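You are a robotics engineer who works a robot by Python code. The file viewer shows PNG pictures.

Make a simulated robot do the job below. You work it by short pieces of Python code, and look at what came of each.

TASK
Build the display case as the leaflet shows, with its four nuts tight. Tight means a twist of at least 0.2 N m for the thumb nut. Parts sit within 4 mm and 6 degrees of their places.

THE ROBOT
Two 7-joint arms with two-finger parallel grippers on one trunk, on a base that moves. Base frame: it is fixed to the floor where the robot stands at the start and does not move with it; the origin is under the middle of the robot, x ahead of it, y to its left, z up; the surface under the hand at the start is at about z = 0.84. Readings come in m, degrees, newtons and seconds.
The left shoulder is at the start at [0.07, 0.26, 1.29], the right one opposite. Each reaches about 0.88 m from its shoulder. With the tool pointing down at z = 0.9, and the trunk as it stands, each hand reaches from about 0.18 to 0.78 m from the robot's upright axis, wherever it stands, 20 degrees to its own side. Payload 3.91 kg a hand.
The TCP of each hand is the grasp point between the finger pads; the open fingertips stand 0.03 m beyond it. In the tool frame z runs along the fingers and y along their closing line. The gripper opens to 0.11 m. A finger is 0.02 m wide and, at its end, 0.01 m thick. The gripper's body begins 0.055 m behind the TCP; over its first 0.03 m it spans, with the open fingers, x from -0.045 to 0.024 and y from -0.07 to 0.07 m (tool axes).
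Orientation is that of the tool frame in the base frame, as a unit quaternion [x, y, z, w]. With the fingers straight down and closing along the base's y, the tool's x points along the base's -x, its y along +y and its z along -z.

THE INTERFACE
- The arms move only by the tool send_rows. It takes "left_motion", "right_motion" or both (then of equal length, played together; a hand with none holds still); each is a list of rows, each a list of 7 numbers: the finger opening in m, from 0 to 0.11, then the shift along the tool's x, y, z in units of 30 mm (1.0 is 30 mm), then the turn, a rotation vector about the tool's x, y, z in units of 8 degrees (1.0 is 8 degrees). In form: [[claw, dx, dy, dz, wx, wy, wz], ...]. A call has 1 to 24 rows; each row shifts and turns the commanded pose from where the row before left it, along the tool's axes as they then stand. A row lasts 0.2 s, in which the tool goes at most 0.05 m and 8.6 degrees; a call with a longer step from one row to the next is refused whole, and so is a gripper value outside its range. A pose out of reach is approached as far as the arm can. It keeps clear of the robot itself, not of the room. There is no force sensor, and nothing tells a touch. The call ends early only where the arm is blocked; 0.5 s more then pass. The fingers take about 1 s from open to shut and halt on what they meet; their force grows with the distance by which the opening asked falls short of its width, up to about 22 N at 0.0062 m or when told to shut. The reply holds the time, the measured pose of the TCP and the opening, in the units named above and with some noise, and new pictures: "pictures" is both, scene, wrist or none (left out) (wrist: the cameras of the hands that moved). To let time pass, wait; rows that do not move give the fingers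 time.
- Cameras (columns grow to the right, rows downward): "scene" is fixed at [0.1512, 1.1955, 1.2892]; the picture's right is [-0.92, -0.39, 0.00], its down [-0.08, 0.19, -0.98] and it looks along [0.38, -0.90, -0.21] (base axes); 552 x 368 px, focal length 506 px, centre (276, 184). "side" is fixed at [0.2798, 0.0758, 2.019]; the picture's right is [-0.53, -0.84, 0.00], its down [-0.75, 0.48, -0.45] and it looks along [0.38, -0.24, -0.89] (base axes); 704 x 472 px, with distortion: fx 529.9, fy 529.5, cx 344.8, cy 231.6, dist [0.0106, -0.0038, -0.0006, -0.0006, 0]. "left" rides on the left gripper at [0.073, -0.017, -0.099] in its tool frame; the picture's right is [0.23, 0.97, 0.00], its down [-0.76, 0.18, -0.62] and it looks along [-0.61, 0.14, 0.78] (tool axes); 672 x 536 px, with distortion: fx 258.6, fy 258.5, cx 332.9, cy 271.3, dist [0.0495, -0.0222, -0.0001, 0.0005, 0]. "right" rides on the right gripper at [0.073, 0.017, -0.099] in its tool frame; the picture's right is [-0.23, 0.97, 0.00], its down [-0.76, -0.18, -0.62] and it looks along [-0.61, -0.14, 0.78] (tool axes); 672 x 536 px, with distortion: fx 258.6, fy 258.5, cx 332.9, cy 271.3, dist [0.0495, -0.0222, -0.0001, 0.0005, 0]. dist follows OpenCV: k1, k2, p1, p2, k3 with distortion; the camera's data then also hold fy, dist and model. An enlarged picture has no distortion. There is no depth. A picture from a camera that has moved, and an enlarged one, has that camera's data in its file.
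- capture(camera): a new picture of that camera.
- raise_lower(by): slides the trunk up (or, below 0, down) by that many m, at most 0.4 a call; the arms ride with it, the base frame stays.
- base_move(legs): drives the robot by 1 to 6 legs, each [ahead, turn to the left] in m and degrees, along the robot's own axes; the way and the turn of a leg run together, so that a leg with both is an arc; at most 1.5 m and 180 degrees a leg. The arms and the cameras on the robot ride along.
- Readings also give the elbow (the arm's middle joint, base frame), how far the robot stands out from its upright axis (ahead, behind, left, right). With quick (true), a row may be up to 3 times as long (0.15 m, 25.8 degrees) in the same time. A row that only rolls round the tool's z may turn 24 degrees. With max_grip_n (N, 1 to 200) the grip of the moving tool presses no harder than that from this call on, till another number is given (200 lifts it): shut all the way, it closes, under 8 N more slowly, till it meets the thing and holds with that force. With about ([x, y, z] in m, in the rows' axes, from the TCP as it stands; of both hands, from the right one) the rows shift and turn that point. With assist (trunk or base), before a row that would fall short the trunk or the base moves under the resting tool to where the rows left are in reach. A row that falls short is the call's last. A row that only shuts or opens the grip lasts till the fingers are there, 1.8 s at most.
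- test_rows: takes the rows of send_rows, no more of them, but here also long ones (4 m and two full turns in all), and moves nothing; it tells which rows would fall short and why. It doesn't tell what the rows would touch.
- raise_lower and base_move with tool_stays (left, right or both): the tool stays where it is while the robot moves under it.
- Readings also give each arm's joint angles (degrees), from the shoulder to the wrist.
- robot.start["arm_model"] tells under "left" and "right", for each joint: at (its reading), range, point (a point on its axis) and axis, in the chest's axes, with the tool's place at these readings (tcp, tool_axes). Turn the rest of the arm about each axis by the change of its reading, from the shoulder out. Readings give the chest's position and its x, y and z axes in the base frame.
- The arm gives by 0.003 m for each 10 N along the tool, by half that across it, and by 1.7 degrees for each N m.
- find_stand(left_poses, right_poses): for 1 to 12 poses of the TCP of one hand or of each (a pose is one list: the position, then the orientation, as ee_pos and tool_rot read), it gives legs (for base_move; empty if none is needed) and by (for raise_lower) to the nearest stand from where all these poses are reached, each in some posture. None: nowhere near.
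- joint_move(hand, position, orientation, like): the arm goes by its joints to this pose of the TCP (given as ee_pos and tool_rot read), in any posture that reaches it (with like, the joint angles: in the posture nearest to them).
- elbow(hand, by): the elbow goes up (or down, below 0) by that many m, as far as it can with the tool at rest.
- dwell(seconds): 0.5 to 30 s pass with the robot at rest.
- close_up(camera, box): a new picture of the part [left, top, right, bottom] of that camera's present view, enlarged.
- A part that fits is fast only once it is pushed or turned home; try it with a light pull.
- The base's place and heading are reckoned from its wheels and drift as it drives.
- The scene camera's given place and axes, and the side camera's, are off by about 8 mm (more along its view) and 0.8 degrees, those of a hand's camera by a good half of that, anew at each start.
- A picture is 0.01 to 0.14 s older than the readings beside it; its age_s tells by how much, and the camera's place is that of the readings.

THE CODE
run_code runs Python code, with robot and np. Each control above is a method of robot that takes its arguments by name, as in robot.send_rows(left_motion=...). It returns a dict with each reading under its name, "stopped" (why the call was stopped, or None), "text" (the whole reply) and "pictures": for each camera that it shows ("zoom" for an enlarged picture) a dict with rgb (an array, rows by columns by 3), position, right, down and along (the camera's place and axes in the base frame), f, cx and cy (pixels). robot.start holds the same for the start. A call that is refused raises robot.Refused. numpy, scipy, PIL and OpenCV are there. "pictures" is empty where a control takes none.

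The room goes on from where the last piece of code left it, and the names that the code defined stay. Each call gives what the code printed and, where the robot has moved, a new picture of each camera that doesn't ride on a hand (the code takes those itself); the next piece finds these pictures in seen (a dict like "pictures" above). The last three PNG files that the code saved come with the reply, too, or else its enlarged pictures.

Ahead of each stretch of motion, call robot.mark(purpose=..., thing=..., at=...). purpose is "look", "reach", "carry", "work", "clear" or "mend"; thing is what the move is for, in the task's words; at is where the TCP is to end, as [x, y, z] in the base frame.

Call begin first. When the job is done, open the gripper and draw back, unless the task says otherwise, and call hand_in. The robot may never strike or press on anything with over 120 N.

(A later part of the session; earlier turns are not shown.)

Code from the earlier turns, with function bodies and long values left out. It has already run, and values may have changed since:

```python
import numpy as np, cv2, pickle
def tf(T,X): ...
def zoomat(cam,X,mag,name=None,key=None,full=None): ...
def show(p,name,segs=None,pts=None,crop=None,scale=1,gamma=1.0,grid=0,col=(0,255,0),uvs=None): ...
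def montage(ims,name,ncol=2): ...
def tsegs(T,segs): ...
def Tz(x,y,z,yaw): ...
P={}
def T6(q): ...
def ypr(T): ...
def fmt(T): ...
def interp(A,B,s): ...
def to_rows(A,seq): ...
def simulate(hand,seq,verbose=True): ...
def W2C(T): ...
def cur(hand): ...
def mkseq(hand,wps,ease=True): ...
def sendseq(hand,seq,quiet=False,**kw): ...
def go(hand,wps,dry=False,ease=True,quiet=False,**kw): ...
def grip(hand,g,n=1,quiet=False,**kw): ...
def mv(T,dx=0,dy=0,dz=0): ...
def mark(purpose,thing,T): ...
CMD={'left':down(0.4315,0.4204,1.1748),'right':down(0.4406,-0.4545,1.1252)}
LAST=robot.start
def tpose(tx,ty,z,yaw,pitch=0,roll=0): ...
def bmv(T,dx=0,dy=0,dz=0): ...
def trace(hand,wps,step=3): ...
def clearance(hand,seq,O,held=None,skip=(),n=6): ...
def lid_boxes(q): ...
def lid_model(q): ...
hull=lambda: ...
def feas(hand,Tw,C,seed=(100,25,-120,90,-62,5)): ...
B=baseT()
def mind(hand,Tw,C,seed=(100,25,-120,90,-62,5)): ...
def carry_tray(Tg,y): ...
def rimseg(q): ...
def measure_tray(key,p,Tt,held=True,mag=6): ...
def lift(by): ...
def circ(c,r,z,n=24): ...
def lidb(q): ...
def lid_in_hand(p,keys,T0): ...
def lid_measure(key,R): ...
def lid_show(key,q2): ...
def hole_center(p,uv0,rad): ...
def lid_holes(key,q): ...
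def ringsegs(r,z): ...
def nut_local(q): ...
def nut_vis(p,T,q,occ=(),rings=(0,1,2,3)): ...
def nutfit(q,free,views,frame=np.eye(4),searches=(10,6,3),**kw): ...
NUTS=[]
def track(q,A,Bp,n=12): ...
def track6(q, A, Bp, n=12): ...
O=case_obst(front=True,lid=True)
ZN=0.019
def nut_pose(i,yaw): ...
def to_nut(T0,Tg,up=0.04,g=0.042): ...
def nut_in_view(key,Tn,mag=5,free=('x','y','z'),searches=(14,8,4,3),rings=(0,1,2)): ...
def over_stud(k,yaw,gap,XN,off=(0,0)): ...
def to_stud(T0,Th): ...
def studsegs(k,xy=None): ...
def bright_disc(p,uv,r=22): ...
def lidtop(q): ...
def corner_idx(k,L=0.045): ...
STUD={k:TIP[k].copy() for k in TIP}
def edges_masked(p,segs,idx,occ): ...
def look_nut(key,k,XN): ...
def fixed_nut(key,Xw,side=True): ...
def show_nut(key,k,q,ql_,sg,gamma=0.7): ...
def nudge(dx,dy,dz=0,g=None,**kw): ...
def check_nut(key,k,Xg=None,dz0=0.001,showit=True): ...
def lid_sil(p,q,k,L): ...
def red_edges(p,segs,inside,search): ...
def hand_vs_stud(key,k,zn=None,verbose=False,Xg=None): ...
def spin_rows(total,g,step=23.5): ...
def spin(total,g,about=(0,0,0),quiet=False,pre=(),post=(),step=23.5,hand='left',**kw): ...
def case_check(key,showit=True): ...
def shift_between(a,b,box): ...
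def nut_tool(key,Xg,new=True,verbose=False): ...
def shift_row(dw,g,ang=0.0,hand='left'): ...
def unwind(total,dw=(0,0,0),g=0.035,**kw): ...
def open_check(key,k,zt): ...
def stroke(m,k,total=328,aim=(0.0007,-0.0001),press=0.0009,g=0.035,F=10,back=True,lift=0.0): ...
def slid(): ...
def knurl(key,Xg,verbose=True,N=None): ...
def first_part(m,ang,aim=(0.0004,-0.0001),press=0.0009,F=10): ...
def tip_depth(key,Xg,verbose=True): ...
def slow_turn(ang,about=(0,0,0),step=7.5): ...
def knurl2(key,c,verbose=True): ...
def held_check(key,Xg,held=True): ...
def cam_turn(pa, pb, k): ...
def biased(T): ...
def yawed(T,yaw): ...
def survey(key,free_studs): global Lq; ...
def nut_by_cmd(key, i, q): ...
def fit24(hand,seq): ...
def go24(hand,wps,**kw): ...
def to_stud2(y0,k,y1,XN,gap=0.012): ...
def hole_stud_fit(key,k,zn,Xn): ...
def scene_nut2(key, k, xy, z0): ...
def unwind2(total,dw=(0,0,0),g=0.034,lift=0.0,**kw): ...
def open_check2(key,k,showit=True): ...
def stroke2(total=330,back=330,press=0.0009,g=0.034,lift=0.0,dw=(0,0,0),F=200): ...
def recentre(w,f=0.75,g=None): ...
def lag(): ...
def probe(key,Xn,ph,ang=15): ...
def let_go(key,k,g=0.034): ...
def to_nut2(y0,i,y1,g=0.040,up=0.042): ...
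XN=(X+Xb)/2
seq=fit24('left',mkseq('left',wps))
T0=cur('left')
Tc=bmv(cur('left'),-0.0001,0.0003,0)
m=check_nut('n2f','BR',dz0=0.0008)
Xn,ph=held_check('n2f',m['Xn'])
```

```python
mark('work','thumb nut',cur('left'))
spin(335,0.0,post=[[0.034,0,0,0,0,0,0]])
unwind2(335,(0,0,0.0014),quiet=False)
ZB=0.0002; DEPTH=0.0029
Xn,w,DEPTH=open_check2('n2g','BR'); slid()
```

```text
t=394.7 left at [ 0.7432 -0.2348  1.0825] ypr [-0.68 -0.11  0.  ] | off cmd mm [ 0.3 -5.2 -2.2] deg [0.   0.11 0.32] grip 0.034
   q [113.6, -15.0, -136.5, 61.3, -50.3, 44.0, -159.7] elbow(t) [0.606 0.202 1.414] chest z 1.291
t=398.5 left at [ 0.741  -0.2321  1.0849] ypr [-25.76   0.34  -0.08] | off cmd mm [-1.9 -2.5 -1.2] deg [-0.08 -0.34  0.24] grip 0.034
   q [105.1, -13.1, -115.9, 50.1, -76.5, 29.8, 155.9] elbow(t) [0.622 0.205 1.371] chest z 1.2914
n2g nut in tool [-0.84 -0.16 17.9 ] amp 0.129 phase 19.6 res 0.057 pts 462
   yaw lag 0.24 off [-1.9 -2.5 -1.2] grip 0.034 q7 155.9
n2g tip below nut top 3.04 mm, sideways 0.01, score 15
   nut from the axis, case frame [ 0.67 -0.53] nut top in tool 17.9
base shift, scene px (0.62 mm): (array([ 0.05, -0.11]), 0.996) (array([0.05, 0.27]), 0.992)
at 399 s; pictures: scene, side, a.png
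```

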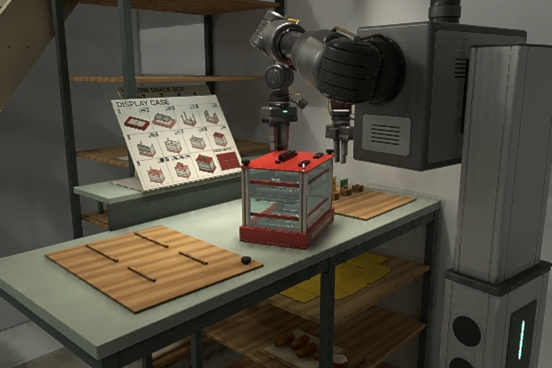

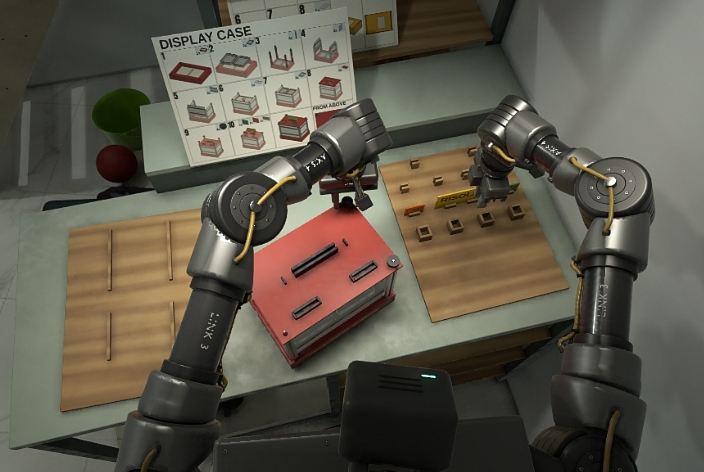

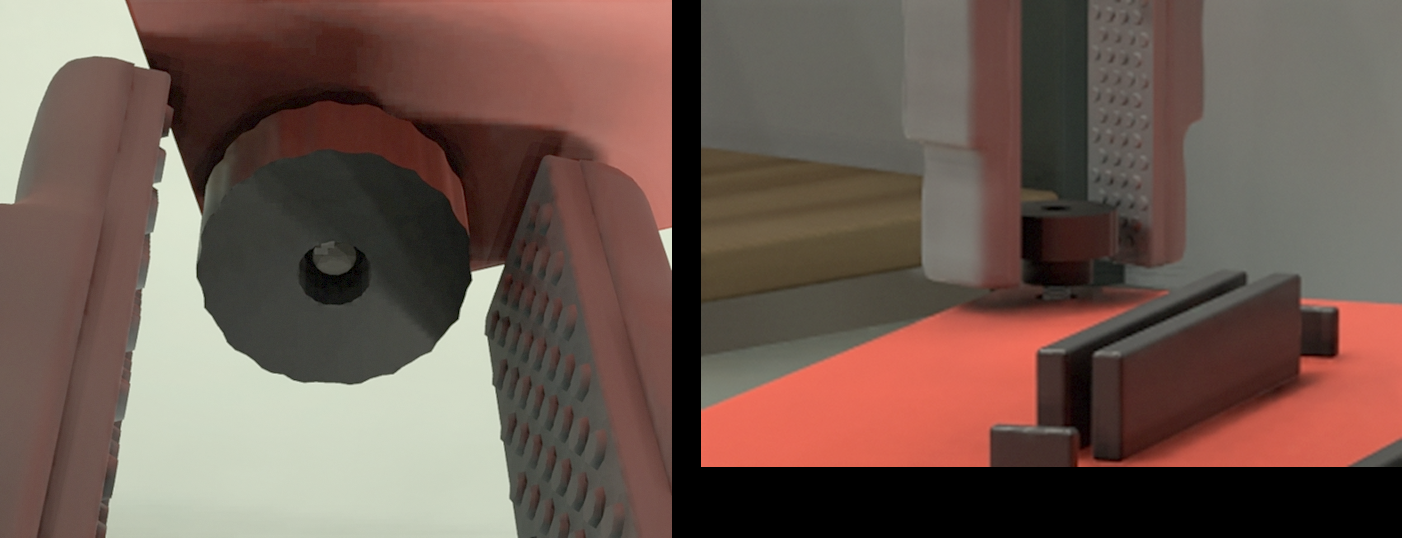

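```python
for i in(1,2,3):
    dw=np.r_[(B[:3,:3]@[w[0],w[1],0])[:2]*(0.3 if np.linalg.norm(w)>0.0012 else 0),0.0006]
    stroke2(total=335,back=335 if i<3 else 270,dw=dw); DEPTH-=0.0009; Xn,w,DEPTH=open_check2('n2j%d'%i,'BR'); slid()
    if np.linalg.norm(w)>0.003: print('far off'); break
print(fmt(cur('left')))
```

```text
end of stroke: off [-0.3 -2.1 -0.2] q7 -159.0
n2j1 nut in tool [-0.08  0.22 18.37] amp 0.133 phase 12.2 res 0.059 pts 466
   yaw lag 0.35 off [-1.6 -3.  -0.2] grip 0.0346 q7 156.4
n2j1 tip below nut top 1.98 mm, sideways 0.01, score 24
   nut from the axis, case frame [0.17 0.15] nut top in tool 18.4
base shift, scene px (0.62 mm): (array([-0.02, -0.06]), 0.993) (array([0.02, 0.24]), 0.993)
end of stroke: off [ 1.3 -2.7 -0.2] q7 -158.5
n2j2 nut in tool [-0.62  0.12 19.12] amp 0.141 phase 4.1 res 0.051 pts 458
   yaw lag 0.48 off [-1.1 -2.6 -1.8] grip 0.0338 q7 157.1
n2j2 tip below nut top 1.14 mm, sideways 0.00, score 44
   nut from the axis, case frame [ 0.61 -0.18] nut top in tool 19.1
base shift, scene px (0.62 mm): (array([-0.02, -0.06]), 0.993) (array([0.04, 0.22]), 0.993)
end of stroke: off [-0.3 -2.7 -1. ] q7 -160.6
n2j3 nut in tool [ 0.53 -0.33 19.66] amp 0.127 phase 13.8 res 0.053 pts 461
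   yaw lag 0.45 off [-0.8 -3.4 -0.7] grip 0.0339 q7 94.4
n2j3 tip below nut top 0.18 mm, sideways -0.01, score 52
   nut from the axis, case frame [-0.3   0.54] nut top in tool 19.7
base shift, scene px (0.62 mm): (array([-0.02, -0.05]), 0.993) (array([0.05, 0.22]), 0.993)
[ 0.743  -0.2296  1.0852] ypr [-91.  -0.  -0.]
at 422 s; pictures: scene, side, a.png
```

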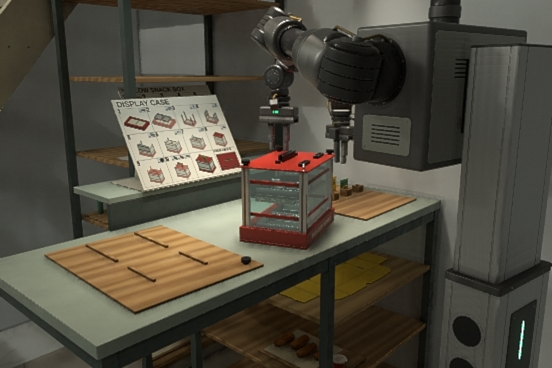

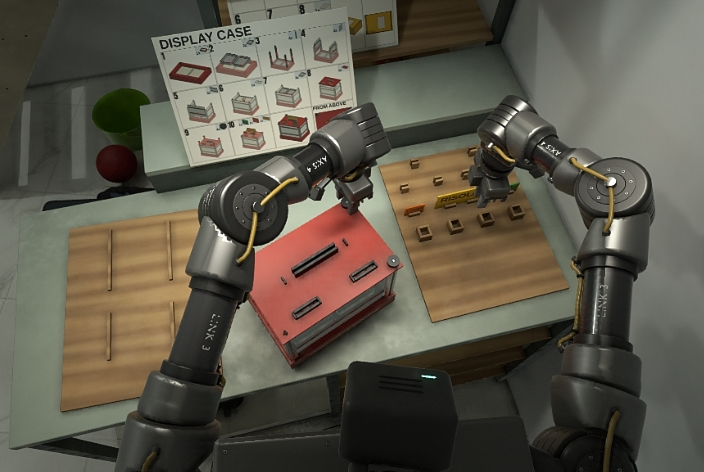

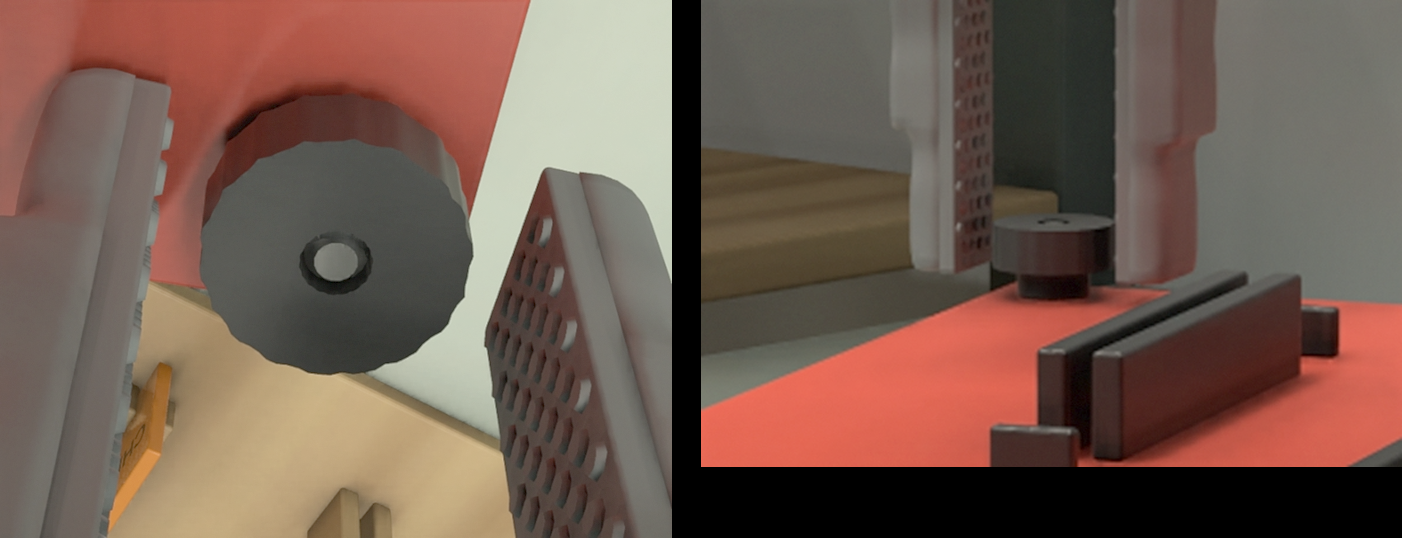

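```python
def tighten(fast,slow):
    n=int(np.ceil(slow/7.5))
    spin(fast-8,0.0,pre=[[0.0,0,0,0,0,0,0],shift_row([0,0,-0.0005],0.0,8)],post=[[0.0,0,0,0,0,0,slow/n/8]]*n,max_grip_n=200,quiet=True)
tighten(130,45)
Xn,ph=held_check('n2k0',Xn); print('lag',np.round(lag(),2)); tip_depth('n2k0',Xn); slid()
Xn,ph,sl,lg=probe('n2k1',Xn,ph,15); tip_depth('n2k1',Xn); slid()
show(P['l_n2k1n'],'a.png',gamma=0.6)
```

```text
n2k0 nut in tool [-0.89  0.13 19.66] amp 0.134 phase 15.4 res 0.065 pts 304
   yaw lag 0.88 off [-2.  -1.5 -0.7] grip 0.0225 q7 -71.9
lag [0.84 0.88]
n2k0 tip below nut top -0.09 mm, sideways -0.08, score 98
base shift, scene px (0.62 mm): (array([ 0.06, -0.14]), 0.996) (array([0.06, 0.22]), 0.994)
n2k1 nut in tool [-0.82  0.17 19.66] amp 0.136 phase 5.5 res 0.060 pts 319
   yaw lag 0.48 off [-2.  -1.4 -0.7] grip 0.0234 q7 -86.9
   turned 15, slip 9.9, nut went 5.1, lag 0.48 0.48
n2k1 tip below nut top -0.07 mm, sideways -0.08, score 82
base shift, scene px (0.62 mm): (array([ 0.03, -0.05]), 0.993) (array([0.04, 0.22]), 0.994)
at 427 s; pictures: scene, side, a.png
```

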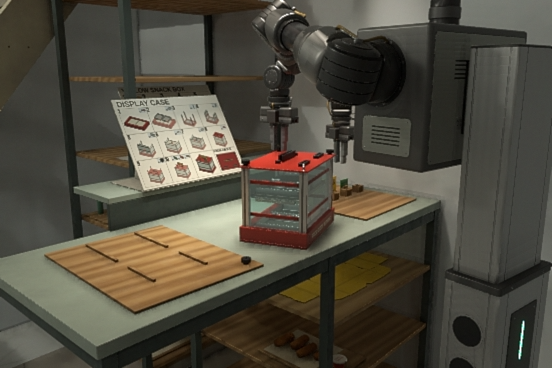

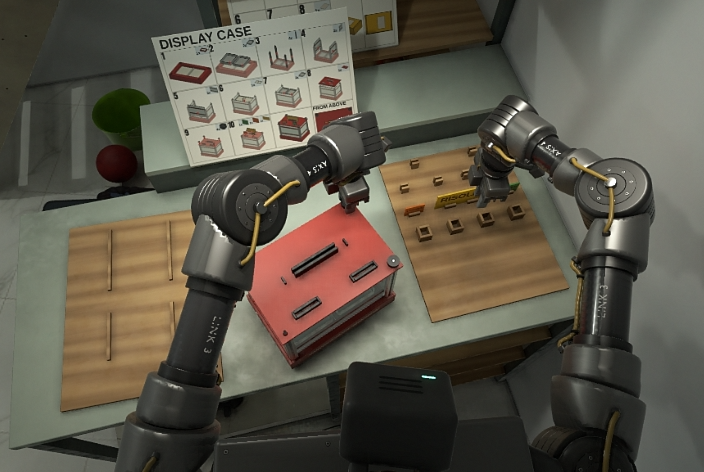

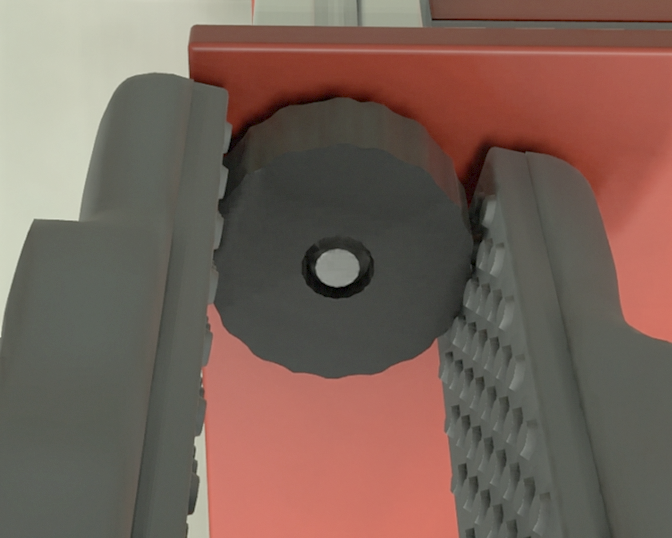

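```python
O['nutBR']=(B,(0.08,-0.125,0.172),(0.0115,0.0115,0.008))
let_go('n2r','BR'); y0=ypr(cur('left'))[0]%360; print(y0)
wps,Tg=to_nut2(y0,3,195); seq=fit24('left',mkseq('left',wps)); simulate('left',seq); clearance('left',seq[2:],O,n=10,skip=[(a,b) for a in('tip1','tip-1') for b in('table','lid','nutBR','studBR','postBR','pane-1')]); print(len(seq))
print(robot.test_rows(left_motion=to_rows(CMD['left'],seq))['text'])
```

```text
hand moved mm [-0.5  -0.96  0.05] deg [-0.04 -0.07  0.08] pts 67 res 0.36
spring-back: joints -0.02 pose 0.09 q7 0.00 picture 0.08 deg
78.99999999999966
sim: rows 23 worst 0.0246 end q [ 101.   41. -144.  134.  -47.  -23.   33.] min elbow ty 0.206
closest: [('tip1', 'rail', 28, 5), ('tip-1', 'nutBL', 31, 7), ('tip-1', 'studBL', 32, 7), ('fin1', 'nutBR', 36, 0), ('fin-1', 'nutBR', 36, 0), ('fin1', 'studBR', 38, 0), ('fin-1', 'studBR', 38, 0), ('tip1', 'nutBL', 50, 7), ('tip-1', 'postBL', 51, 7), ('fin1', 'lid', 52, 0)]
23
left hand would fall short: row 15, 16 (row 15: joint 3, 4 at its end (1 is at the shoulder); short by 0.021 m and 5.0 degrees; another posture of the arm reaches the last pose; with assist the robot looks for a place from which the rows are in reach)
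at 427 s; pictures: scene, side, a.png
```

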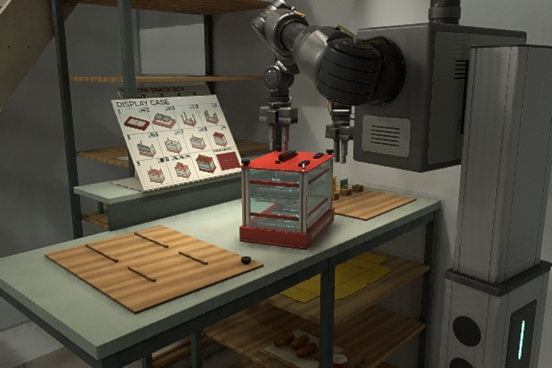

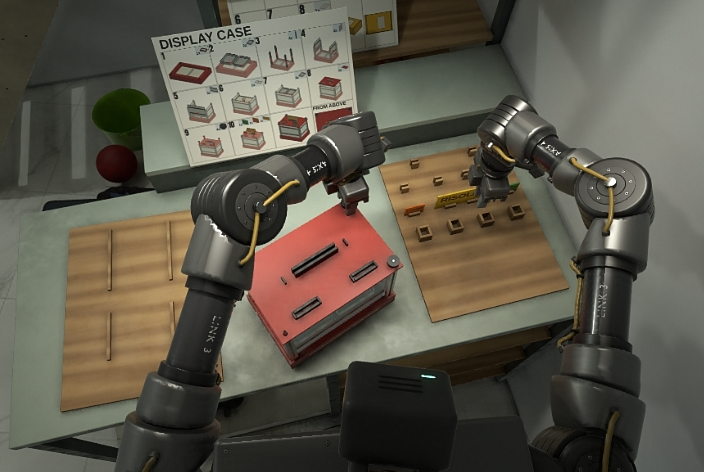

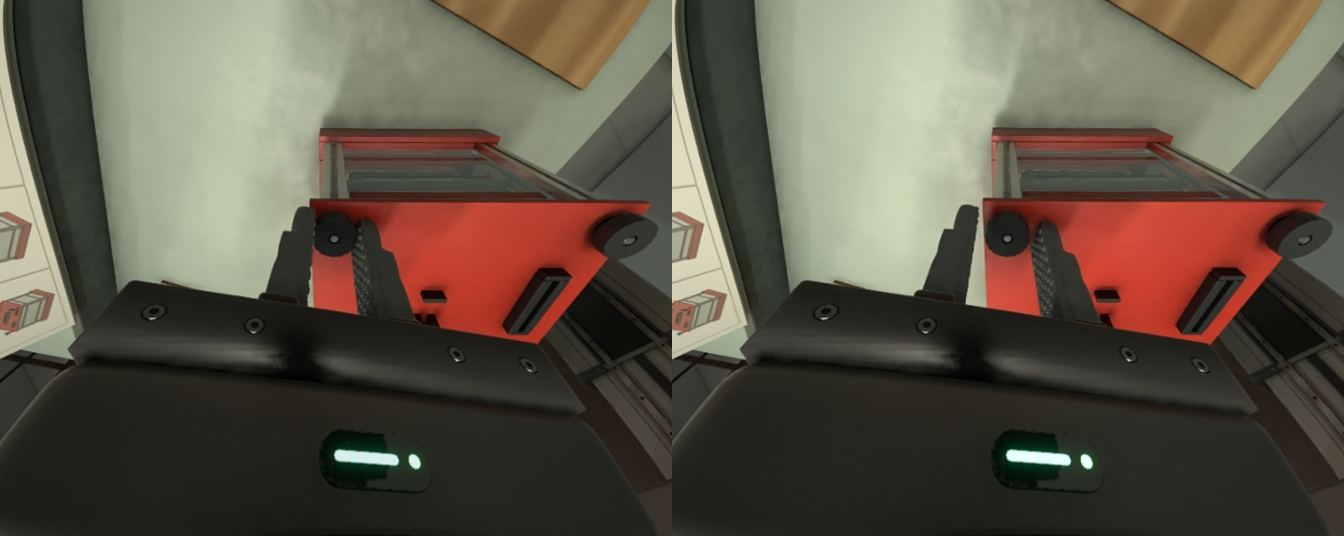

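```python
T0=cur('left'); Tg=biased(nut_pose(3,195))
wps=[dict(T=mv(T0,dz=0.042),v=0.025,b=0.02),dict(T=tpose(0.68,0.39,T0[2,3]+0.042,145),v=0.04,b=0.05,g=0.04),dict(T=mv(Tg,dz=0.06),v=0.04,b=0.025),dict(T=mv(Tg,dz=0.022),v=0.016)]
seq=fit24('left',mkseq('left',wps)); simulate('left',seq); clearance('left',seq[2:],O,n=10,skip=[(a,b) for a in('tip1','tip-1') for b in('table','lid','nutBR','studBR','postBR','pane-1')]); print(len(seq))
print(robot.test_rows(left_motion=to_rows(CMD['left'],seq))['text'])
def to_FL(Tg,XN,y1=280,gap=0.012):
    Th=biased(over_stud('FL',y1,gap,XN)); top=Th[2,3]+0.026-gap
    return [dict(T=mv(Tg,dz=0.025),v=0.016,b=0.012),dict(T=tpose(0.635,0.375,top,243),v=0.04,b=0.04),dict(T=mv(Th,dz=0.026-gap),v=0.04,b=0.012),dict(T=Th,v=0.009)],Th
w2,Th=to_FL(Tg,XN); allw=wps+[dict(T=Tg,v=0.01)]+w2+[dict(T=mv(Th,dz=-0.025),v=0.01)]
trace('left',allw,step=3)
s2=mkseq('left',allw); sub=[s2[i] for i in np.linspace(0,len(s2)-1,24).round().astype(int)]
print(robot.test_rows(left_motion=to_rows(CMD['left'],sub))['text'])
```

```text
sim: rows 24 worst 0.0 end q [  91.   47. -127.  134.  -62.  -23.   34.] min elbow ty 0.206
closest: [('tip1', 'studBL', 31, 7), ('tip1', 'nutBL', 31, 7), ('fin1', 'nutBR', 35, 0), ('fin-1', 'nutBR', 36, 0), ('fin1', 'studBR', 38, 0), ('fin-1', 'studBR', 39, 0), ('tip-1', 'nutBL', 40, 6), ('tip-1', 'studBL', 48, 7), ('tip1', 'postBL', 51, 7), ('fin1', 'lid', 51, 0)]
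24
every row is in reach
0 [0.777 0.018 1.097] [79. -0.  0.] [ 112.  -14. -129.   58.  -61.   41.  -88.] [0.611 0.206 1.409] 0.0
3 [0.77  0.046 1.127] [84. -0.  0.] [ 116.   -8. -125.   66.  -64.   39.  -83.] [0.616 0.241 1.436] 0.0
6 [0.743 0.151 1.127] [103.  -0.   0.] [ 117.   11. -116.   91.  -69.   26.  -61.] [0.638 0.364 1.449] 0.0
9 [0.713 0.266 1.127] [123.  -0.  -0.] [ 119.   29. -115.  109.  -72.   20.  -41.] [0.622 0.483 1.446] 0.0
12 [0.686 0.363 1.124] [141.  -0.  -0.] [ 123.   44. -118.  119.  -75.   18.  -29.] [0.583 0.574 1.434] 0.0
15 [0.645 0.388 1.072] [160.  -0.  -0.] [ 118.   50. -120.  129.  -73.    9.   -6.] [0.575 0.605 1.4  ] 0.0
18 [0.592 0.385 0.99 ] [-178.   -0.   -0.] [ 106.   50. -123.  137.  -68.   -8.   23.] [0.594 0.6   1.347] 0.0
21 [0.562 0.383 0.925] [-165.   -0.   -0.] [  95.   48. -126.  136.  -64.  -21.   36.] [0.607 0.589 1.295] 0.0
24 [0.562 0.383 0.888] [-165.   -0.   -0.] [  89.   47. -127.  132.  -60.  -25.   31.] [0.608 0.587 1.266] 0.0
27 [0.564 0.383 0.91 ] [-164.   -0.   -0.] [  92.   48. -127.  134.  -62.  -22.   35.] [0.607 0.588 1.283] 0.0
30 [0.589 0.38  0.986] [-147.   -0.   -0.] [ 105.   49. -124.  138.  -67.   -9.   55.] [0.598 0.594 1.346] 0.0
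33 [0.621 0.377 1.084] [-126.   -0.   -0.] [ 121.   49. -119.  135.  -72.   10.   75.] [0.573 0.6   1.414] 0.0
36 [0.62  0.347 1.124] [-111.   -0.   -0.] [ 125.   44. -116.  135.  -73.   17.   94.] [0.576 0.576 1.446] 0.0
39 [0.571 0.255 1.125] [-92.  -0.  -0.] [ 123.   28. -110.  140.  -66.   16.  137.] [0.61  0.477 1.472] 0.0
42 [0.542 0.199 1.122] [-80.  -0.  -0.] [ 123.   17. -106.  140.  -62.   15.  160.] [0.619 0.405 1.482] 0.0
45 [0.54  0.196 1.093] [-80.  -0.  -0.] [ 118.   15. -109.  140.  -62.   10.  161.] [0.632 0.391 1.459] 0.0
46 [0.54  0.196 1.086] [-80.  -0.  -0.] [ 117.   15. -109.  140.  -63.    9.  161.] [0.635 0.388 1.454] 0.0
every row is in reach
at 427 s; pictures: scene, side
```

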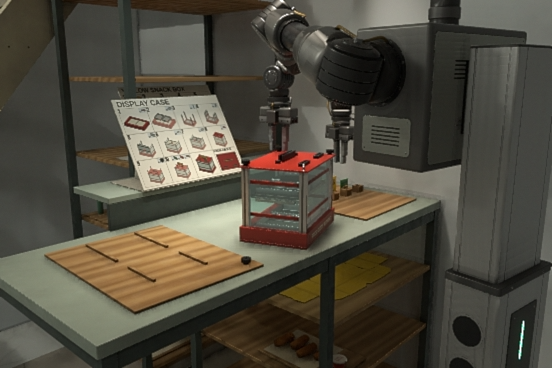

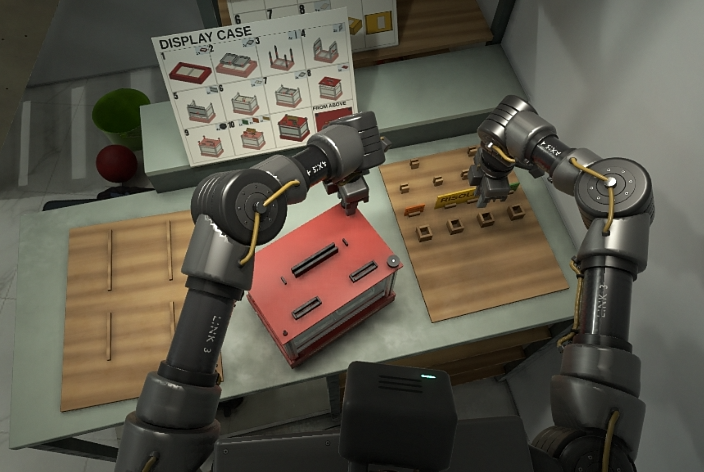

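```python
mark('reach','thumb nut',Tg); sendseq('left',seq)
n=NUTS[3]; p,z,q,X=nut_in_view('l_n3a',Tz(n['x'],n['y'],n['z'],0),free=('x','y')); Xb=nut_by_cmd('l_n3a',3,q); X=(X+Xb)/2
assert np.hypot(X[0],X[1])<0.007
ims=survey('sv3',('FL',))
Tg=cur('left')@Tz(X[0],X[1],X[2]-ZN,0)
go('left',[dict(T=Tg@Tz(0,0,-0.012,0),v=0.009,b=0.004),dict(T=Tg,v=0.008)])
p,z,q,X=nut_in_view('l_n3b',T6(q),free=('x','y')); Xb=nut_by_cmd('l_n3b',3,q)
montage([show(z,None,segs=tsegs(T6(q),nut_local(q)),gamma=0.7),np.hstack(ims[:2]),show(zoomat('scene',tf(B,[0,0.0,0.15]),5),None,scale=1.2),np.hstack(ims[2:])],'a.png')
```

```text
t=432.6 left at [0.6525 0.181  0.9039] ypr [-164.82   -0.11   -0.02] | off cmd mm [-2.1 -3.9 -0.8] deg [ 0.02 -0.11  0.18] grip 0.0395
   q [88.8, 47.7, -123.9, 133.6, -63.9, -23.9, 34.0] elbow(t) [0.608 0.59  1.272] chest z 1.2943
{'x': 0.6528, 'y': 0.1829}
   [('l_n3az', 180, 0.48)]
nut top in tool mm [-0.25  0.1  39.61]
nut top in tool (height by command) [-0.72  0.22 40.51]
{'x': -0.0002, 'y': -0.0003, 'yaw': 0.0414}
   [('s_sv3FR', 62, 0.12), ('s_sv3BR', 36, 0.91), ('s_sv3BL', 25, 0.21), ('s_sv3FL', 101, 0.05)]
FL [-0.0804  0.125 ]
t=433.6 left at [0.653  0.1814 0.8816] ypr [-164.82   -0.11   -0.02] | off cmd mm [-1.2 -3.2 -2. ] deg [ 0.02 -0.11  0.18] grip 0.0395
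   q [85.3, 47.2, -123.9, 130.9, -62.1, -26.1, 31.6] elbow(t) [0.608 0.582 1.254] chest z 1.2943
{'x': 0.6534, 'y': 0.1825}
   [('l_n3bz', 200, 0.53)]
nut top in tool mm [ 1.4  -0.69 18.19]
nut top in tool (height by command) [ 0.74 -0.52 19.33]
at 434 s; pictures: scene, side, a.png
```

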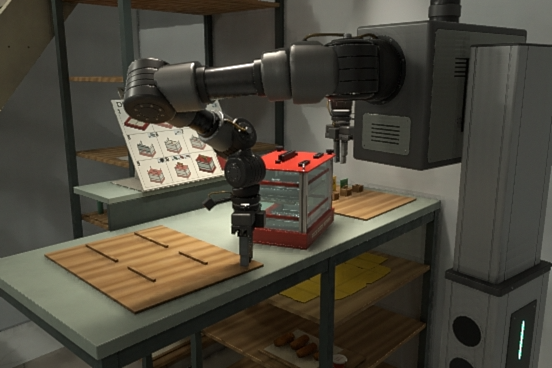

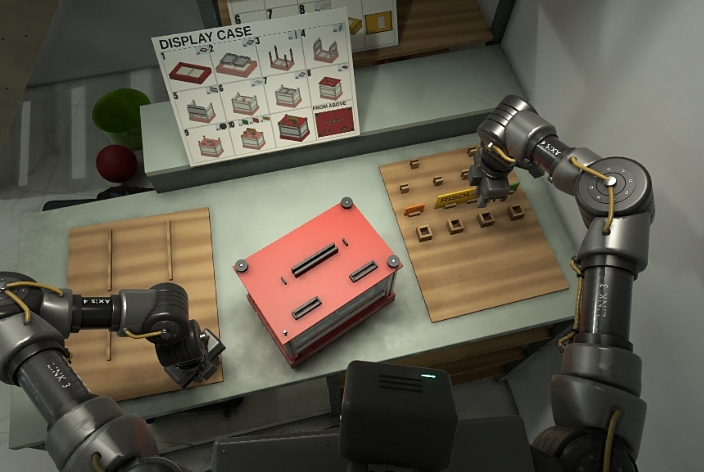

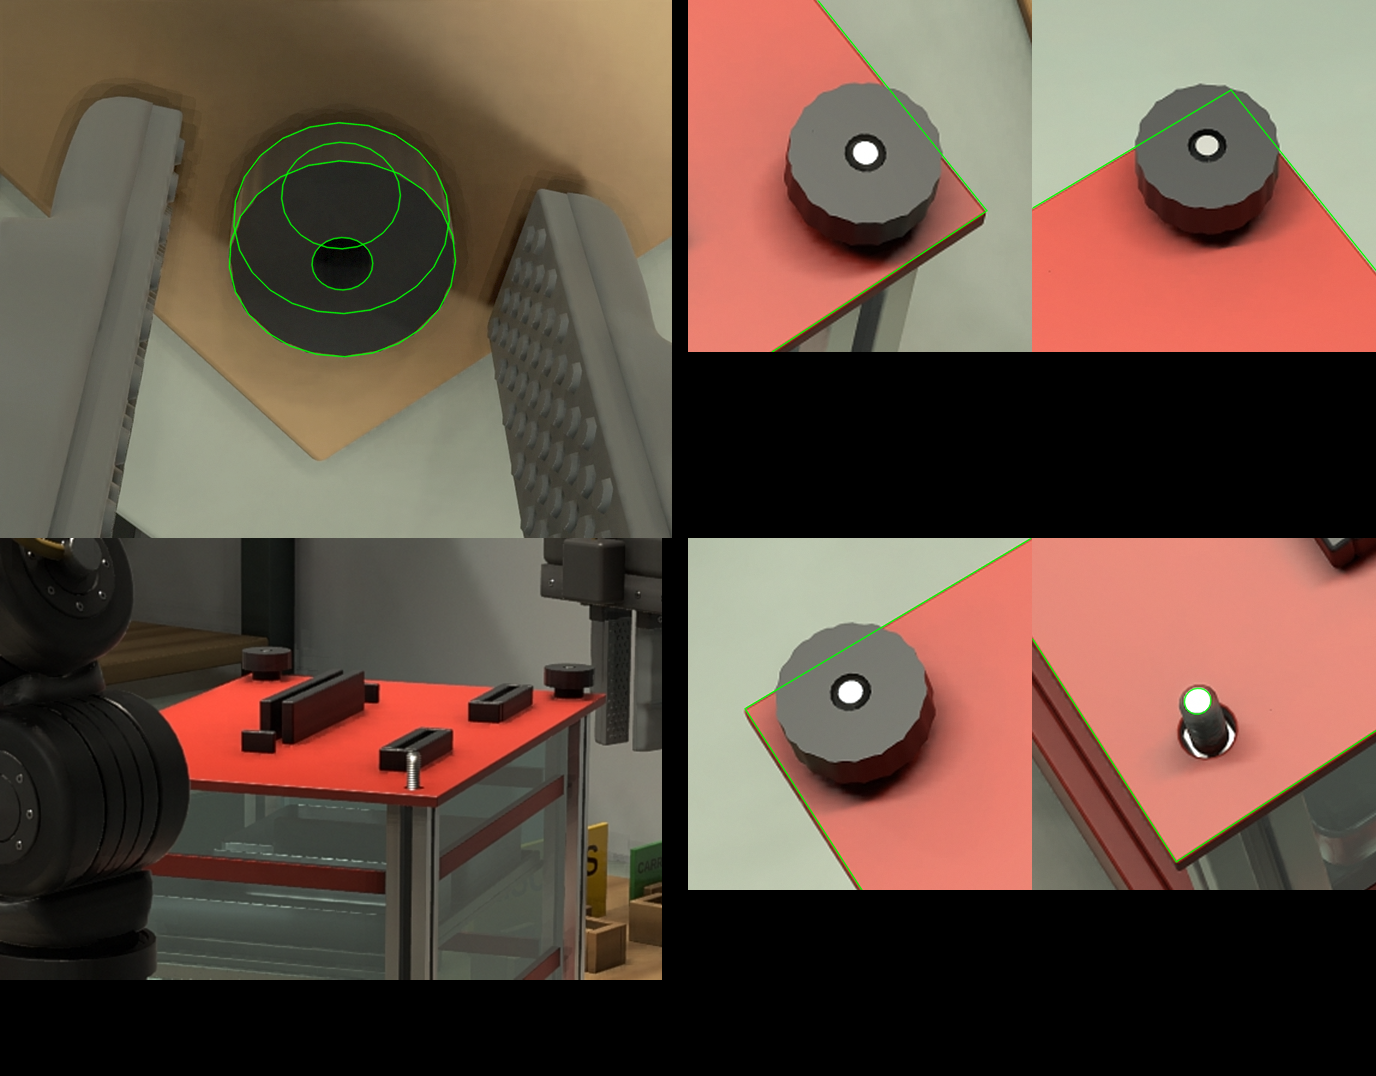

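```python
import inspect
print(q, fmt(cur('left')))
```

```text
{'R': 0.0123, 'hk': 0.009, 'rh': 0.0033, 'rb': 0.007, 'H': 0.0152, 'x': 0.6534359558902237, 'y': 0.18245229981681754, 'z': np.float64(0.863695750643686), 'rx': np.float64(0.0), 'ry': np.float64(0.0), 'yaw': np.float64(0.0)} [0.6542 0.1846 0.8836] ypr [-165.   -0.   -0.]
at 434 s; pictures: none, as the robot has not moved
```

```python
mark('reach','thumb nut',cur('left'))
grip('left',0.0,max_grip_n=12)
p,z,q,X=nut_in_view('l_n3c',T6(q),free=('x','y'),searches=(8,4,3)); XN=(X+nut_by_cmd('l_n3c',3,q))/2
print('XN',(XN*1e3).round(2), LAST['left_grip_width'])
wps,Th=to_FL(cur('left'),XN)
print(fmt(Th))
```

```text
t=434.9 left at [0.6535 0.1811 0.8812] ypr [-164.82   -0.11   -0.02] | off cmd mm [-0.7 -3.5 -2.4] deg [ 0.02 -0.11  0.18] grip 0.0228
   q [85.3, 47.2, -123.8, 130.7, -62.0, -25.9, 31.4] elbow(t) [0.608 0.582 1.254] chest z 1.2943
{'x': 0.6542, 'y': 0.1814}
   [('l_n3cz', 136, 0.48)]
nut top in tool mm [ 0.96 -0.18 18.12]
nut top in tool (height by command) [ 0.26  0.   19.3 ]
XN [ 0.61 -0.09 18.71] 0.0228
[0.5745 0.0144 1.1112] ypr [-80.  -0.  -0.]
at 435 s; pictures: scene, side, 1124_zoom.png
```

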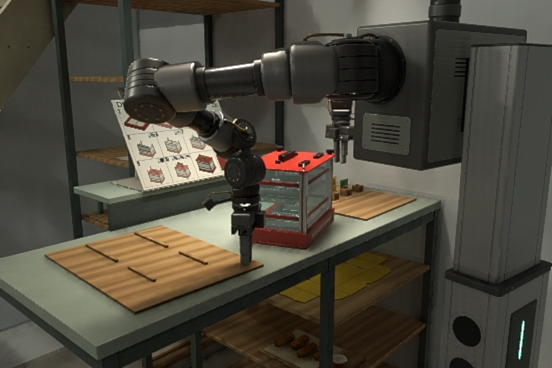

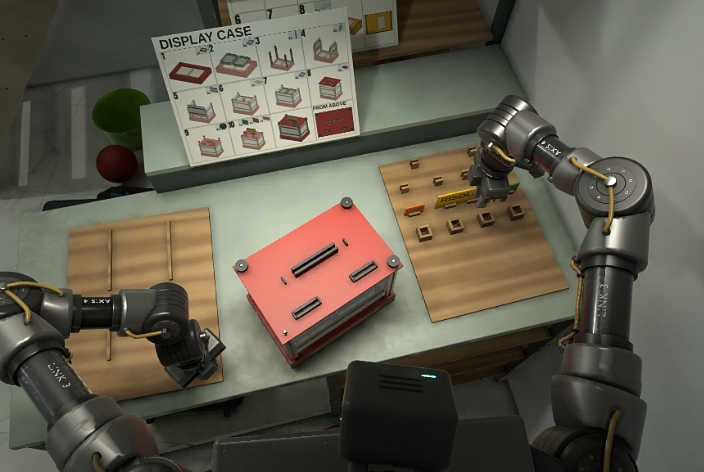

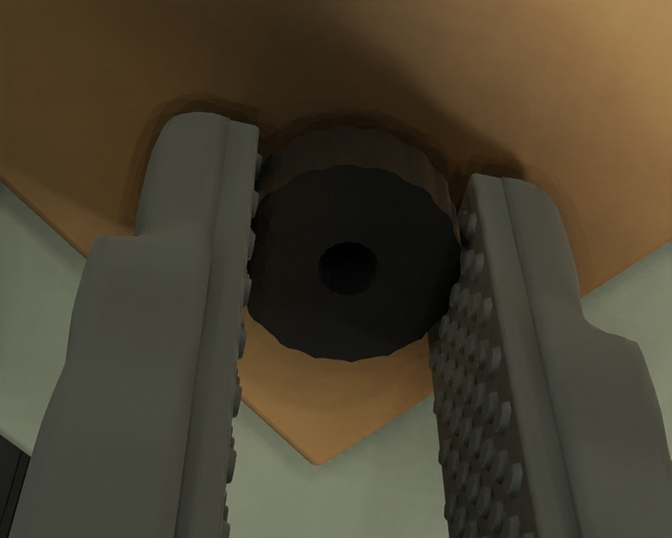

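```python
mark('carry','thumb nut',Th)
go24('left',wps)
m=check_nut('n3d','FL',dz0=0.0003)
off,_=hole_stud_fit('n3d','FL',m['zn'],m['Xn'])
print(m)
```

```text
t=439.2 left at [0.5724 0.0129 1.1091] ypr [-79.92   0.23   0.1 ] | off cmd mm [-2.2 -1.5 -2.1] deg [-0.25  0.06  0.08] grip 0.0228
   q [120.6, 15.9, -107.2, 140.2, -62.1, 12.5, 161.2] elbow(t) [0.626 0.394 1.475] chest z 1.2921
scene: nut-stud along [-0.95 -0.31] -0.37 mm; top z 0.2052, gap to lid 25.5 mm (score 53)
hand: nut in tool [ 0.52 -0.13 18.71] nut-stud [1.55 1.17] axis-stud [1.75 0.67] pose corr [-0. -0.] edges [[0, 0], [0, 0]] res 0.00
   hand along scene right -1.84; nut top by hand 0.2051
by hole and stud: nut-stud [0.78 1.04] points 40 res 0.28
{'s': np.float64(-0.00036671850533277067), 'rt': array([-0.9512, -0.3087]), 'zn': 0.20524997170392897, 'Xn': array([ 0.0005, -0.0001,  0.0187]), 'off': array([0.0016, 0.0012]), 'tcp': array([0.0017, 0.0007]), 'Xc': array([-0.0788,  0.1263,  0.2051])}
at 439 s; pictures: scene, side, a.png
```

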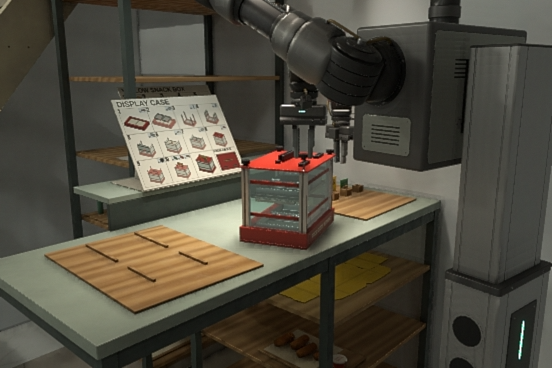

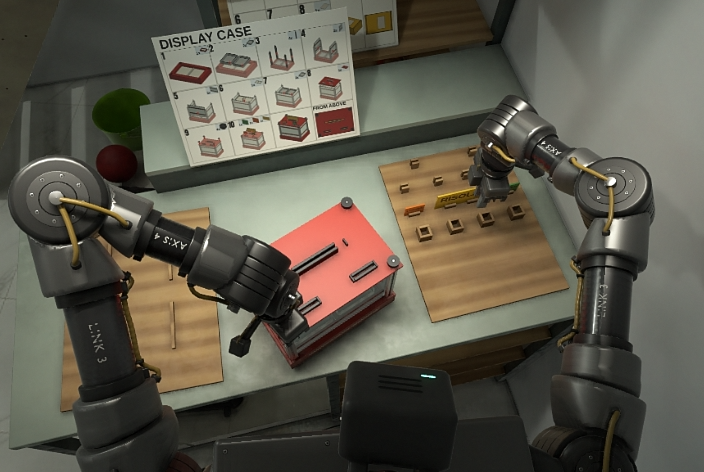

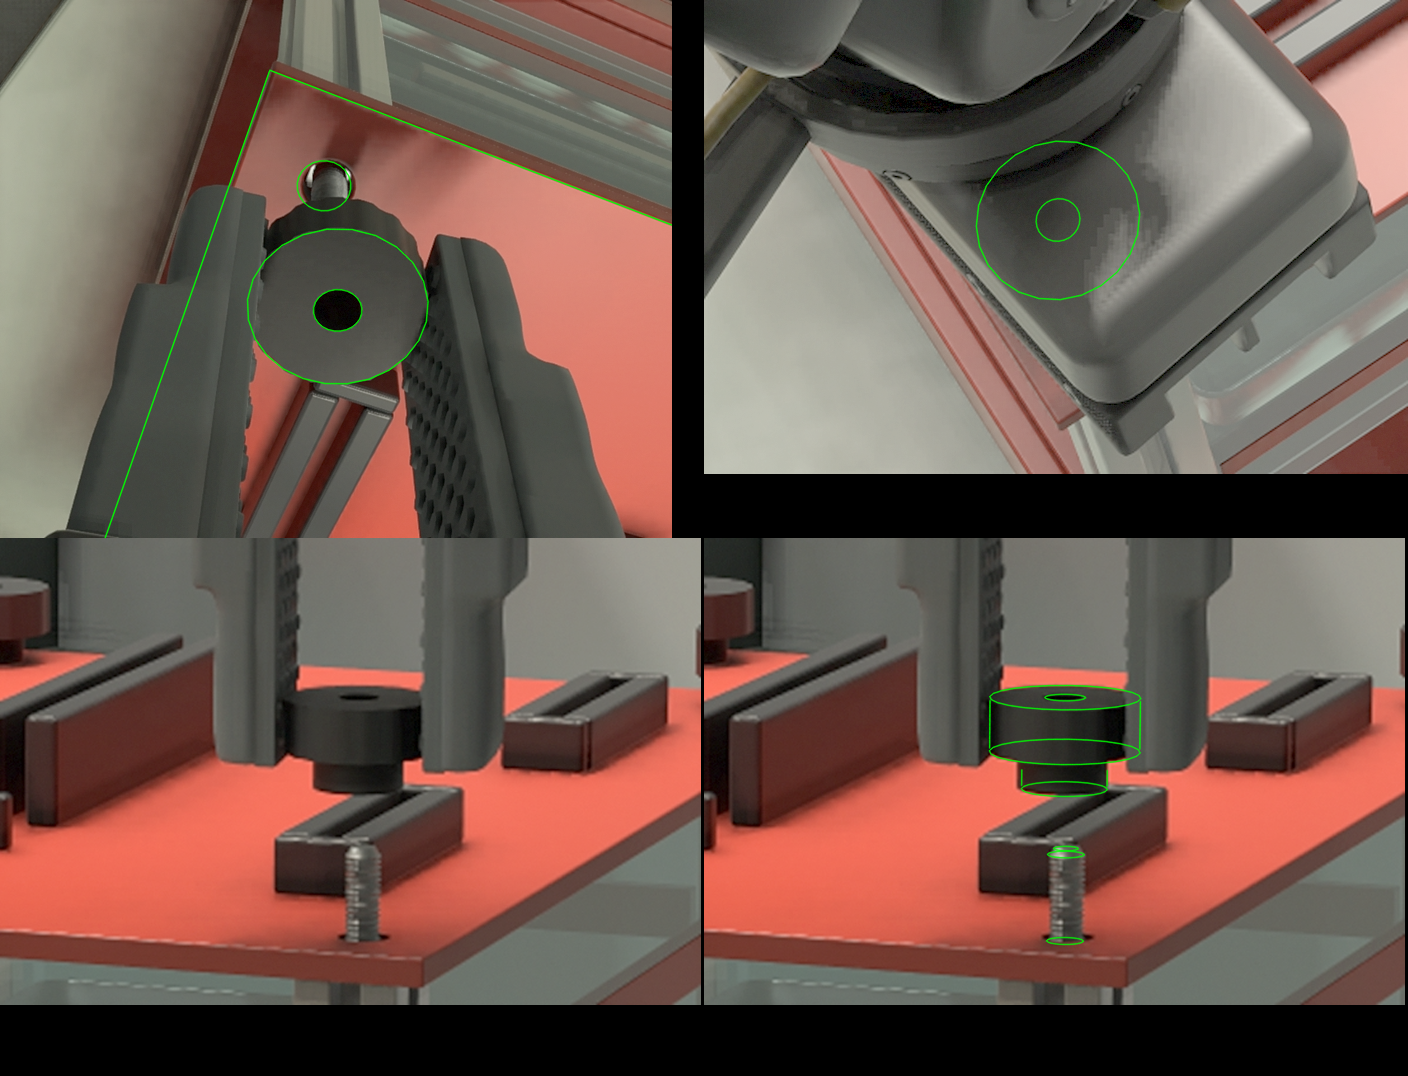

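```python
T1=bmv(cur('left'),-0.0003,-0.0009,-0.0088)
mark('carry','thumb nut',T1)
go('left',[dict(T=T1,v=0.005)])
m=check_nut('n3e','FL',dz0=0.0003)
try: off,_=hole_stud_fit('n3e','FL',m['zn'],m['Xn'])
except Exception as e: print(e)
```

```text
t=439.9 left at [0.5717 0.0116 1.101 ] ypr [-80.08   0.32   0.03] | off cmd mm [-2.6 -1.8 -1.4] deg [-0.32 -0.03 -0.08] grip 0.0228
   q [119.5, 15.3, -107.7, 140.0, -62.3, 11.1, 161.4] elbow(t) [0.627 0.389 1.47 ] chest z 1.2921
scene: nut-stud along [-0.95 -0.31] 0.40 mm; top z 0.1978, gap to lid 18.1 mm (score 52)
hand: nut in tool [ 0.52 -0.12 18.71] nut-stud [-0.24 -1.26] axis-stud [-0.05 -1.76] pose corr [-0.    0.06] edges [[0, 6], [0, 0]] res 0.07
   hand along scene right 0.62; nut top by hand 0.1974
by hole and stud: nut-stud [-0.06 -0.94] points 39 res 0.36
at 440 s; pictures: scene, side, a.png
```

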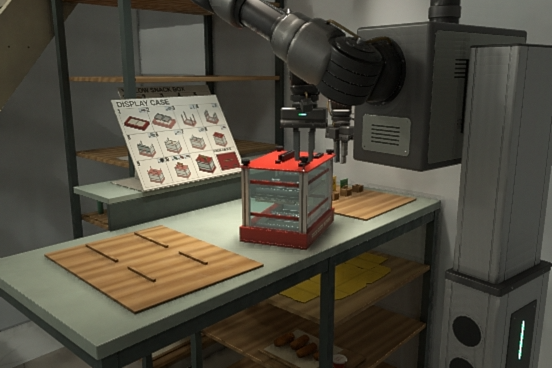

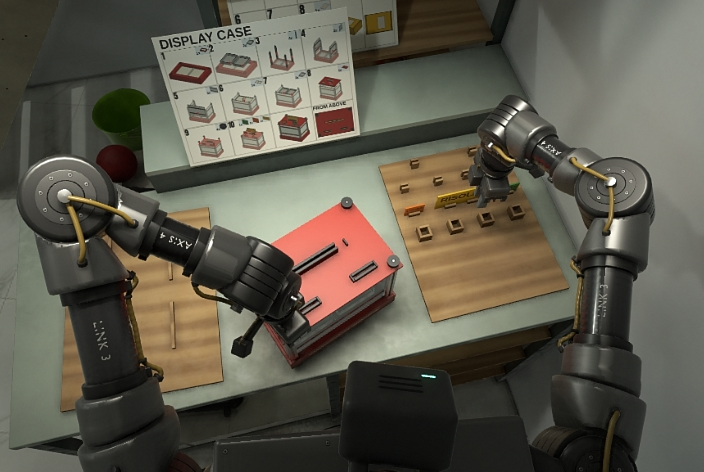

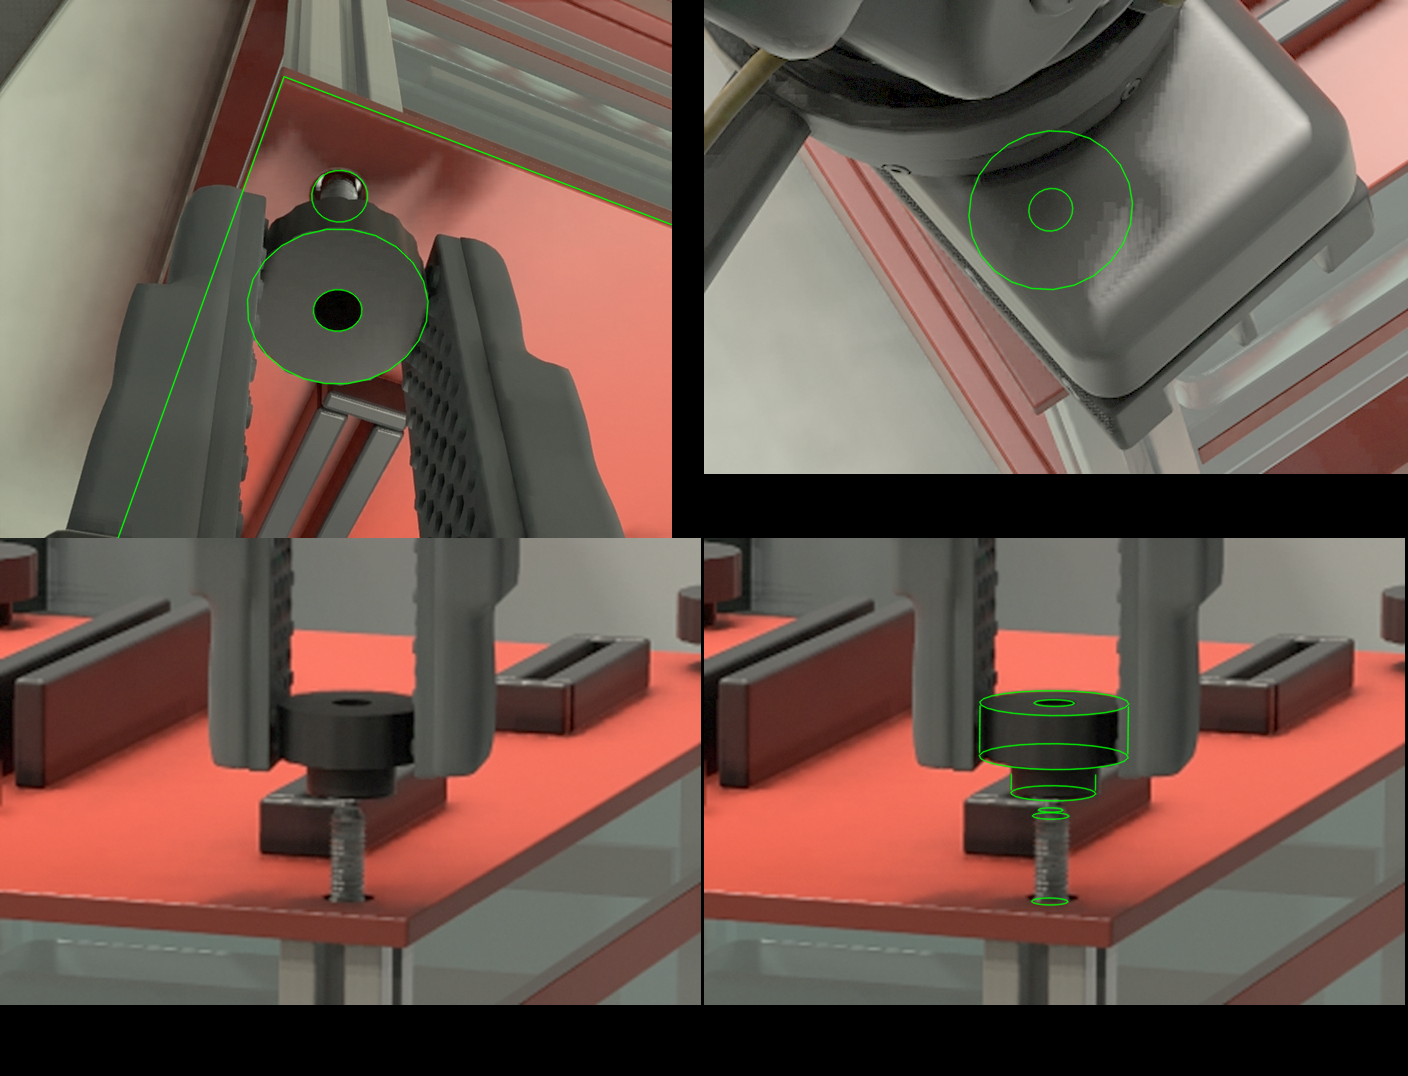

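```python
T0=cur('left'); Ta=bmv(T0,0.0001,0.0006,-0.001); Tb=bmv(T0,0.0001,0.0006,-0.0155)
mark('carry','thumb nut',Tb)
sendseq('left',[(W2C(Ta),0.0),(W2C(Ta),0.0)]+[(W2C(mv(Ta,dz=-0.0145*i/5)),0.0) for i in range(1,6)])
Xn,ph=held_check('n3f',XN); d=tip_depth('n3f',Xn)
b=zoomat('scene',tf(B,[*STUD['FL'],0.178]),12); montage([show(P['l_n3fn'],None,gamma=0.6),show(b,None,gamma=0.7,scale=1.27)],'a.png')
print(Xn*1e3)
```

```text
t=441.5 left at [0.5724 0.0097 1.0879] ypr [-80.08   0.42  -0.21] | off cmd mm [-1.9 -4.4  1. ] deg [-0.38 -0.28 -0.08] grip 0.0228
   q [118.3, 14.3, -109.6, 139.8, -61.6, 8.6, 161.2] elbow(t) [0.635 0.381 1.458] chest z 1.2909
n3f nut in tool [ 0.41 -0.04 18.71] amp 0.127 phase 3.8 res 0.051 pts 311
   yaw lag -0.08 off [-1.9 -4.4  1. ] grip 0.0228 q7 161.2
n3f tip below nut top 4.21 mm, sideways 0.13, score 77
[ 0.4135 -0.0428 18.7088]
at 442 s; pictures: scene, side, a.png
```

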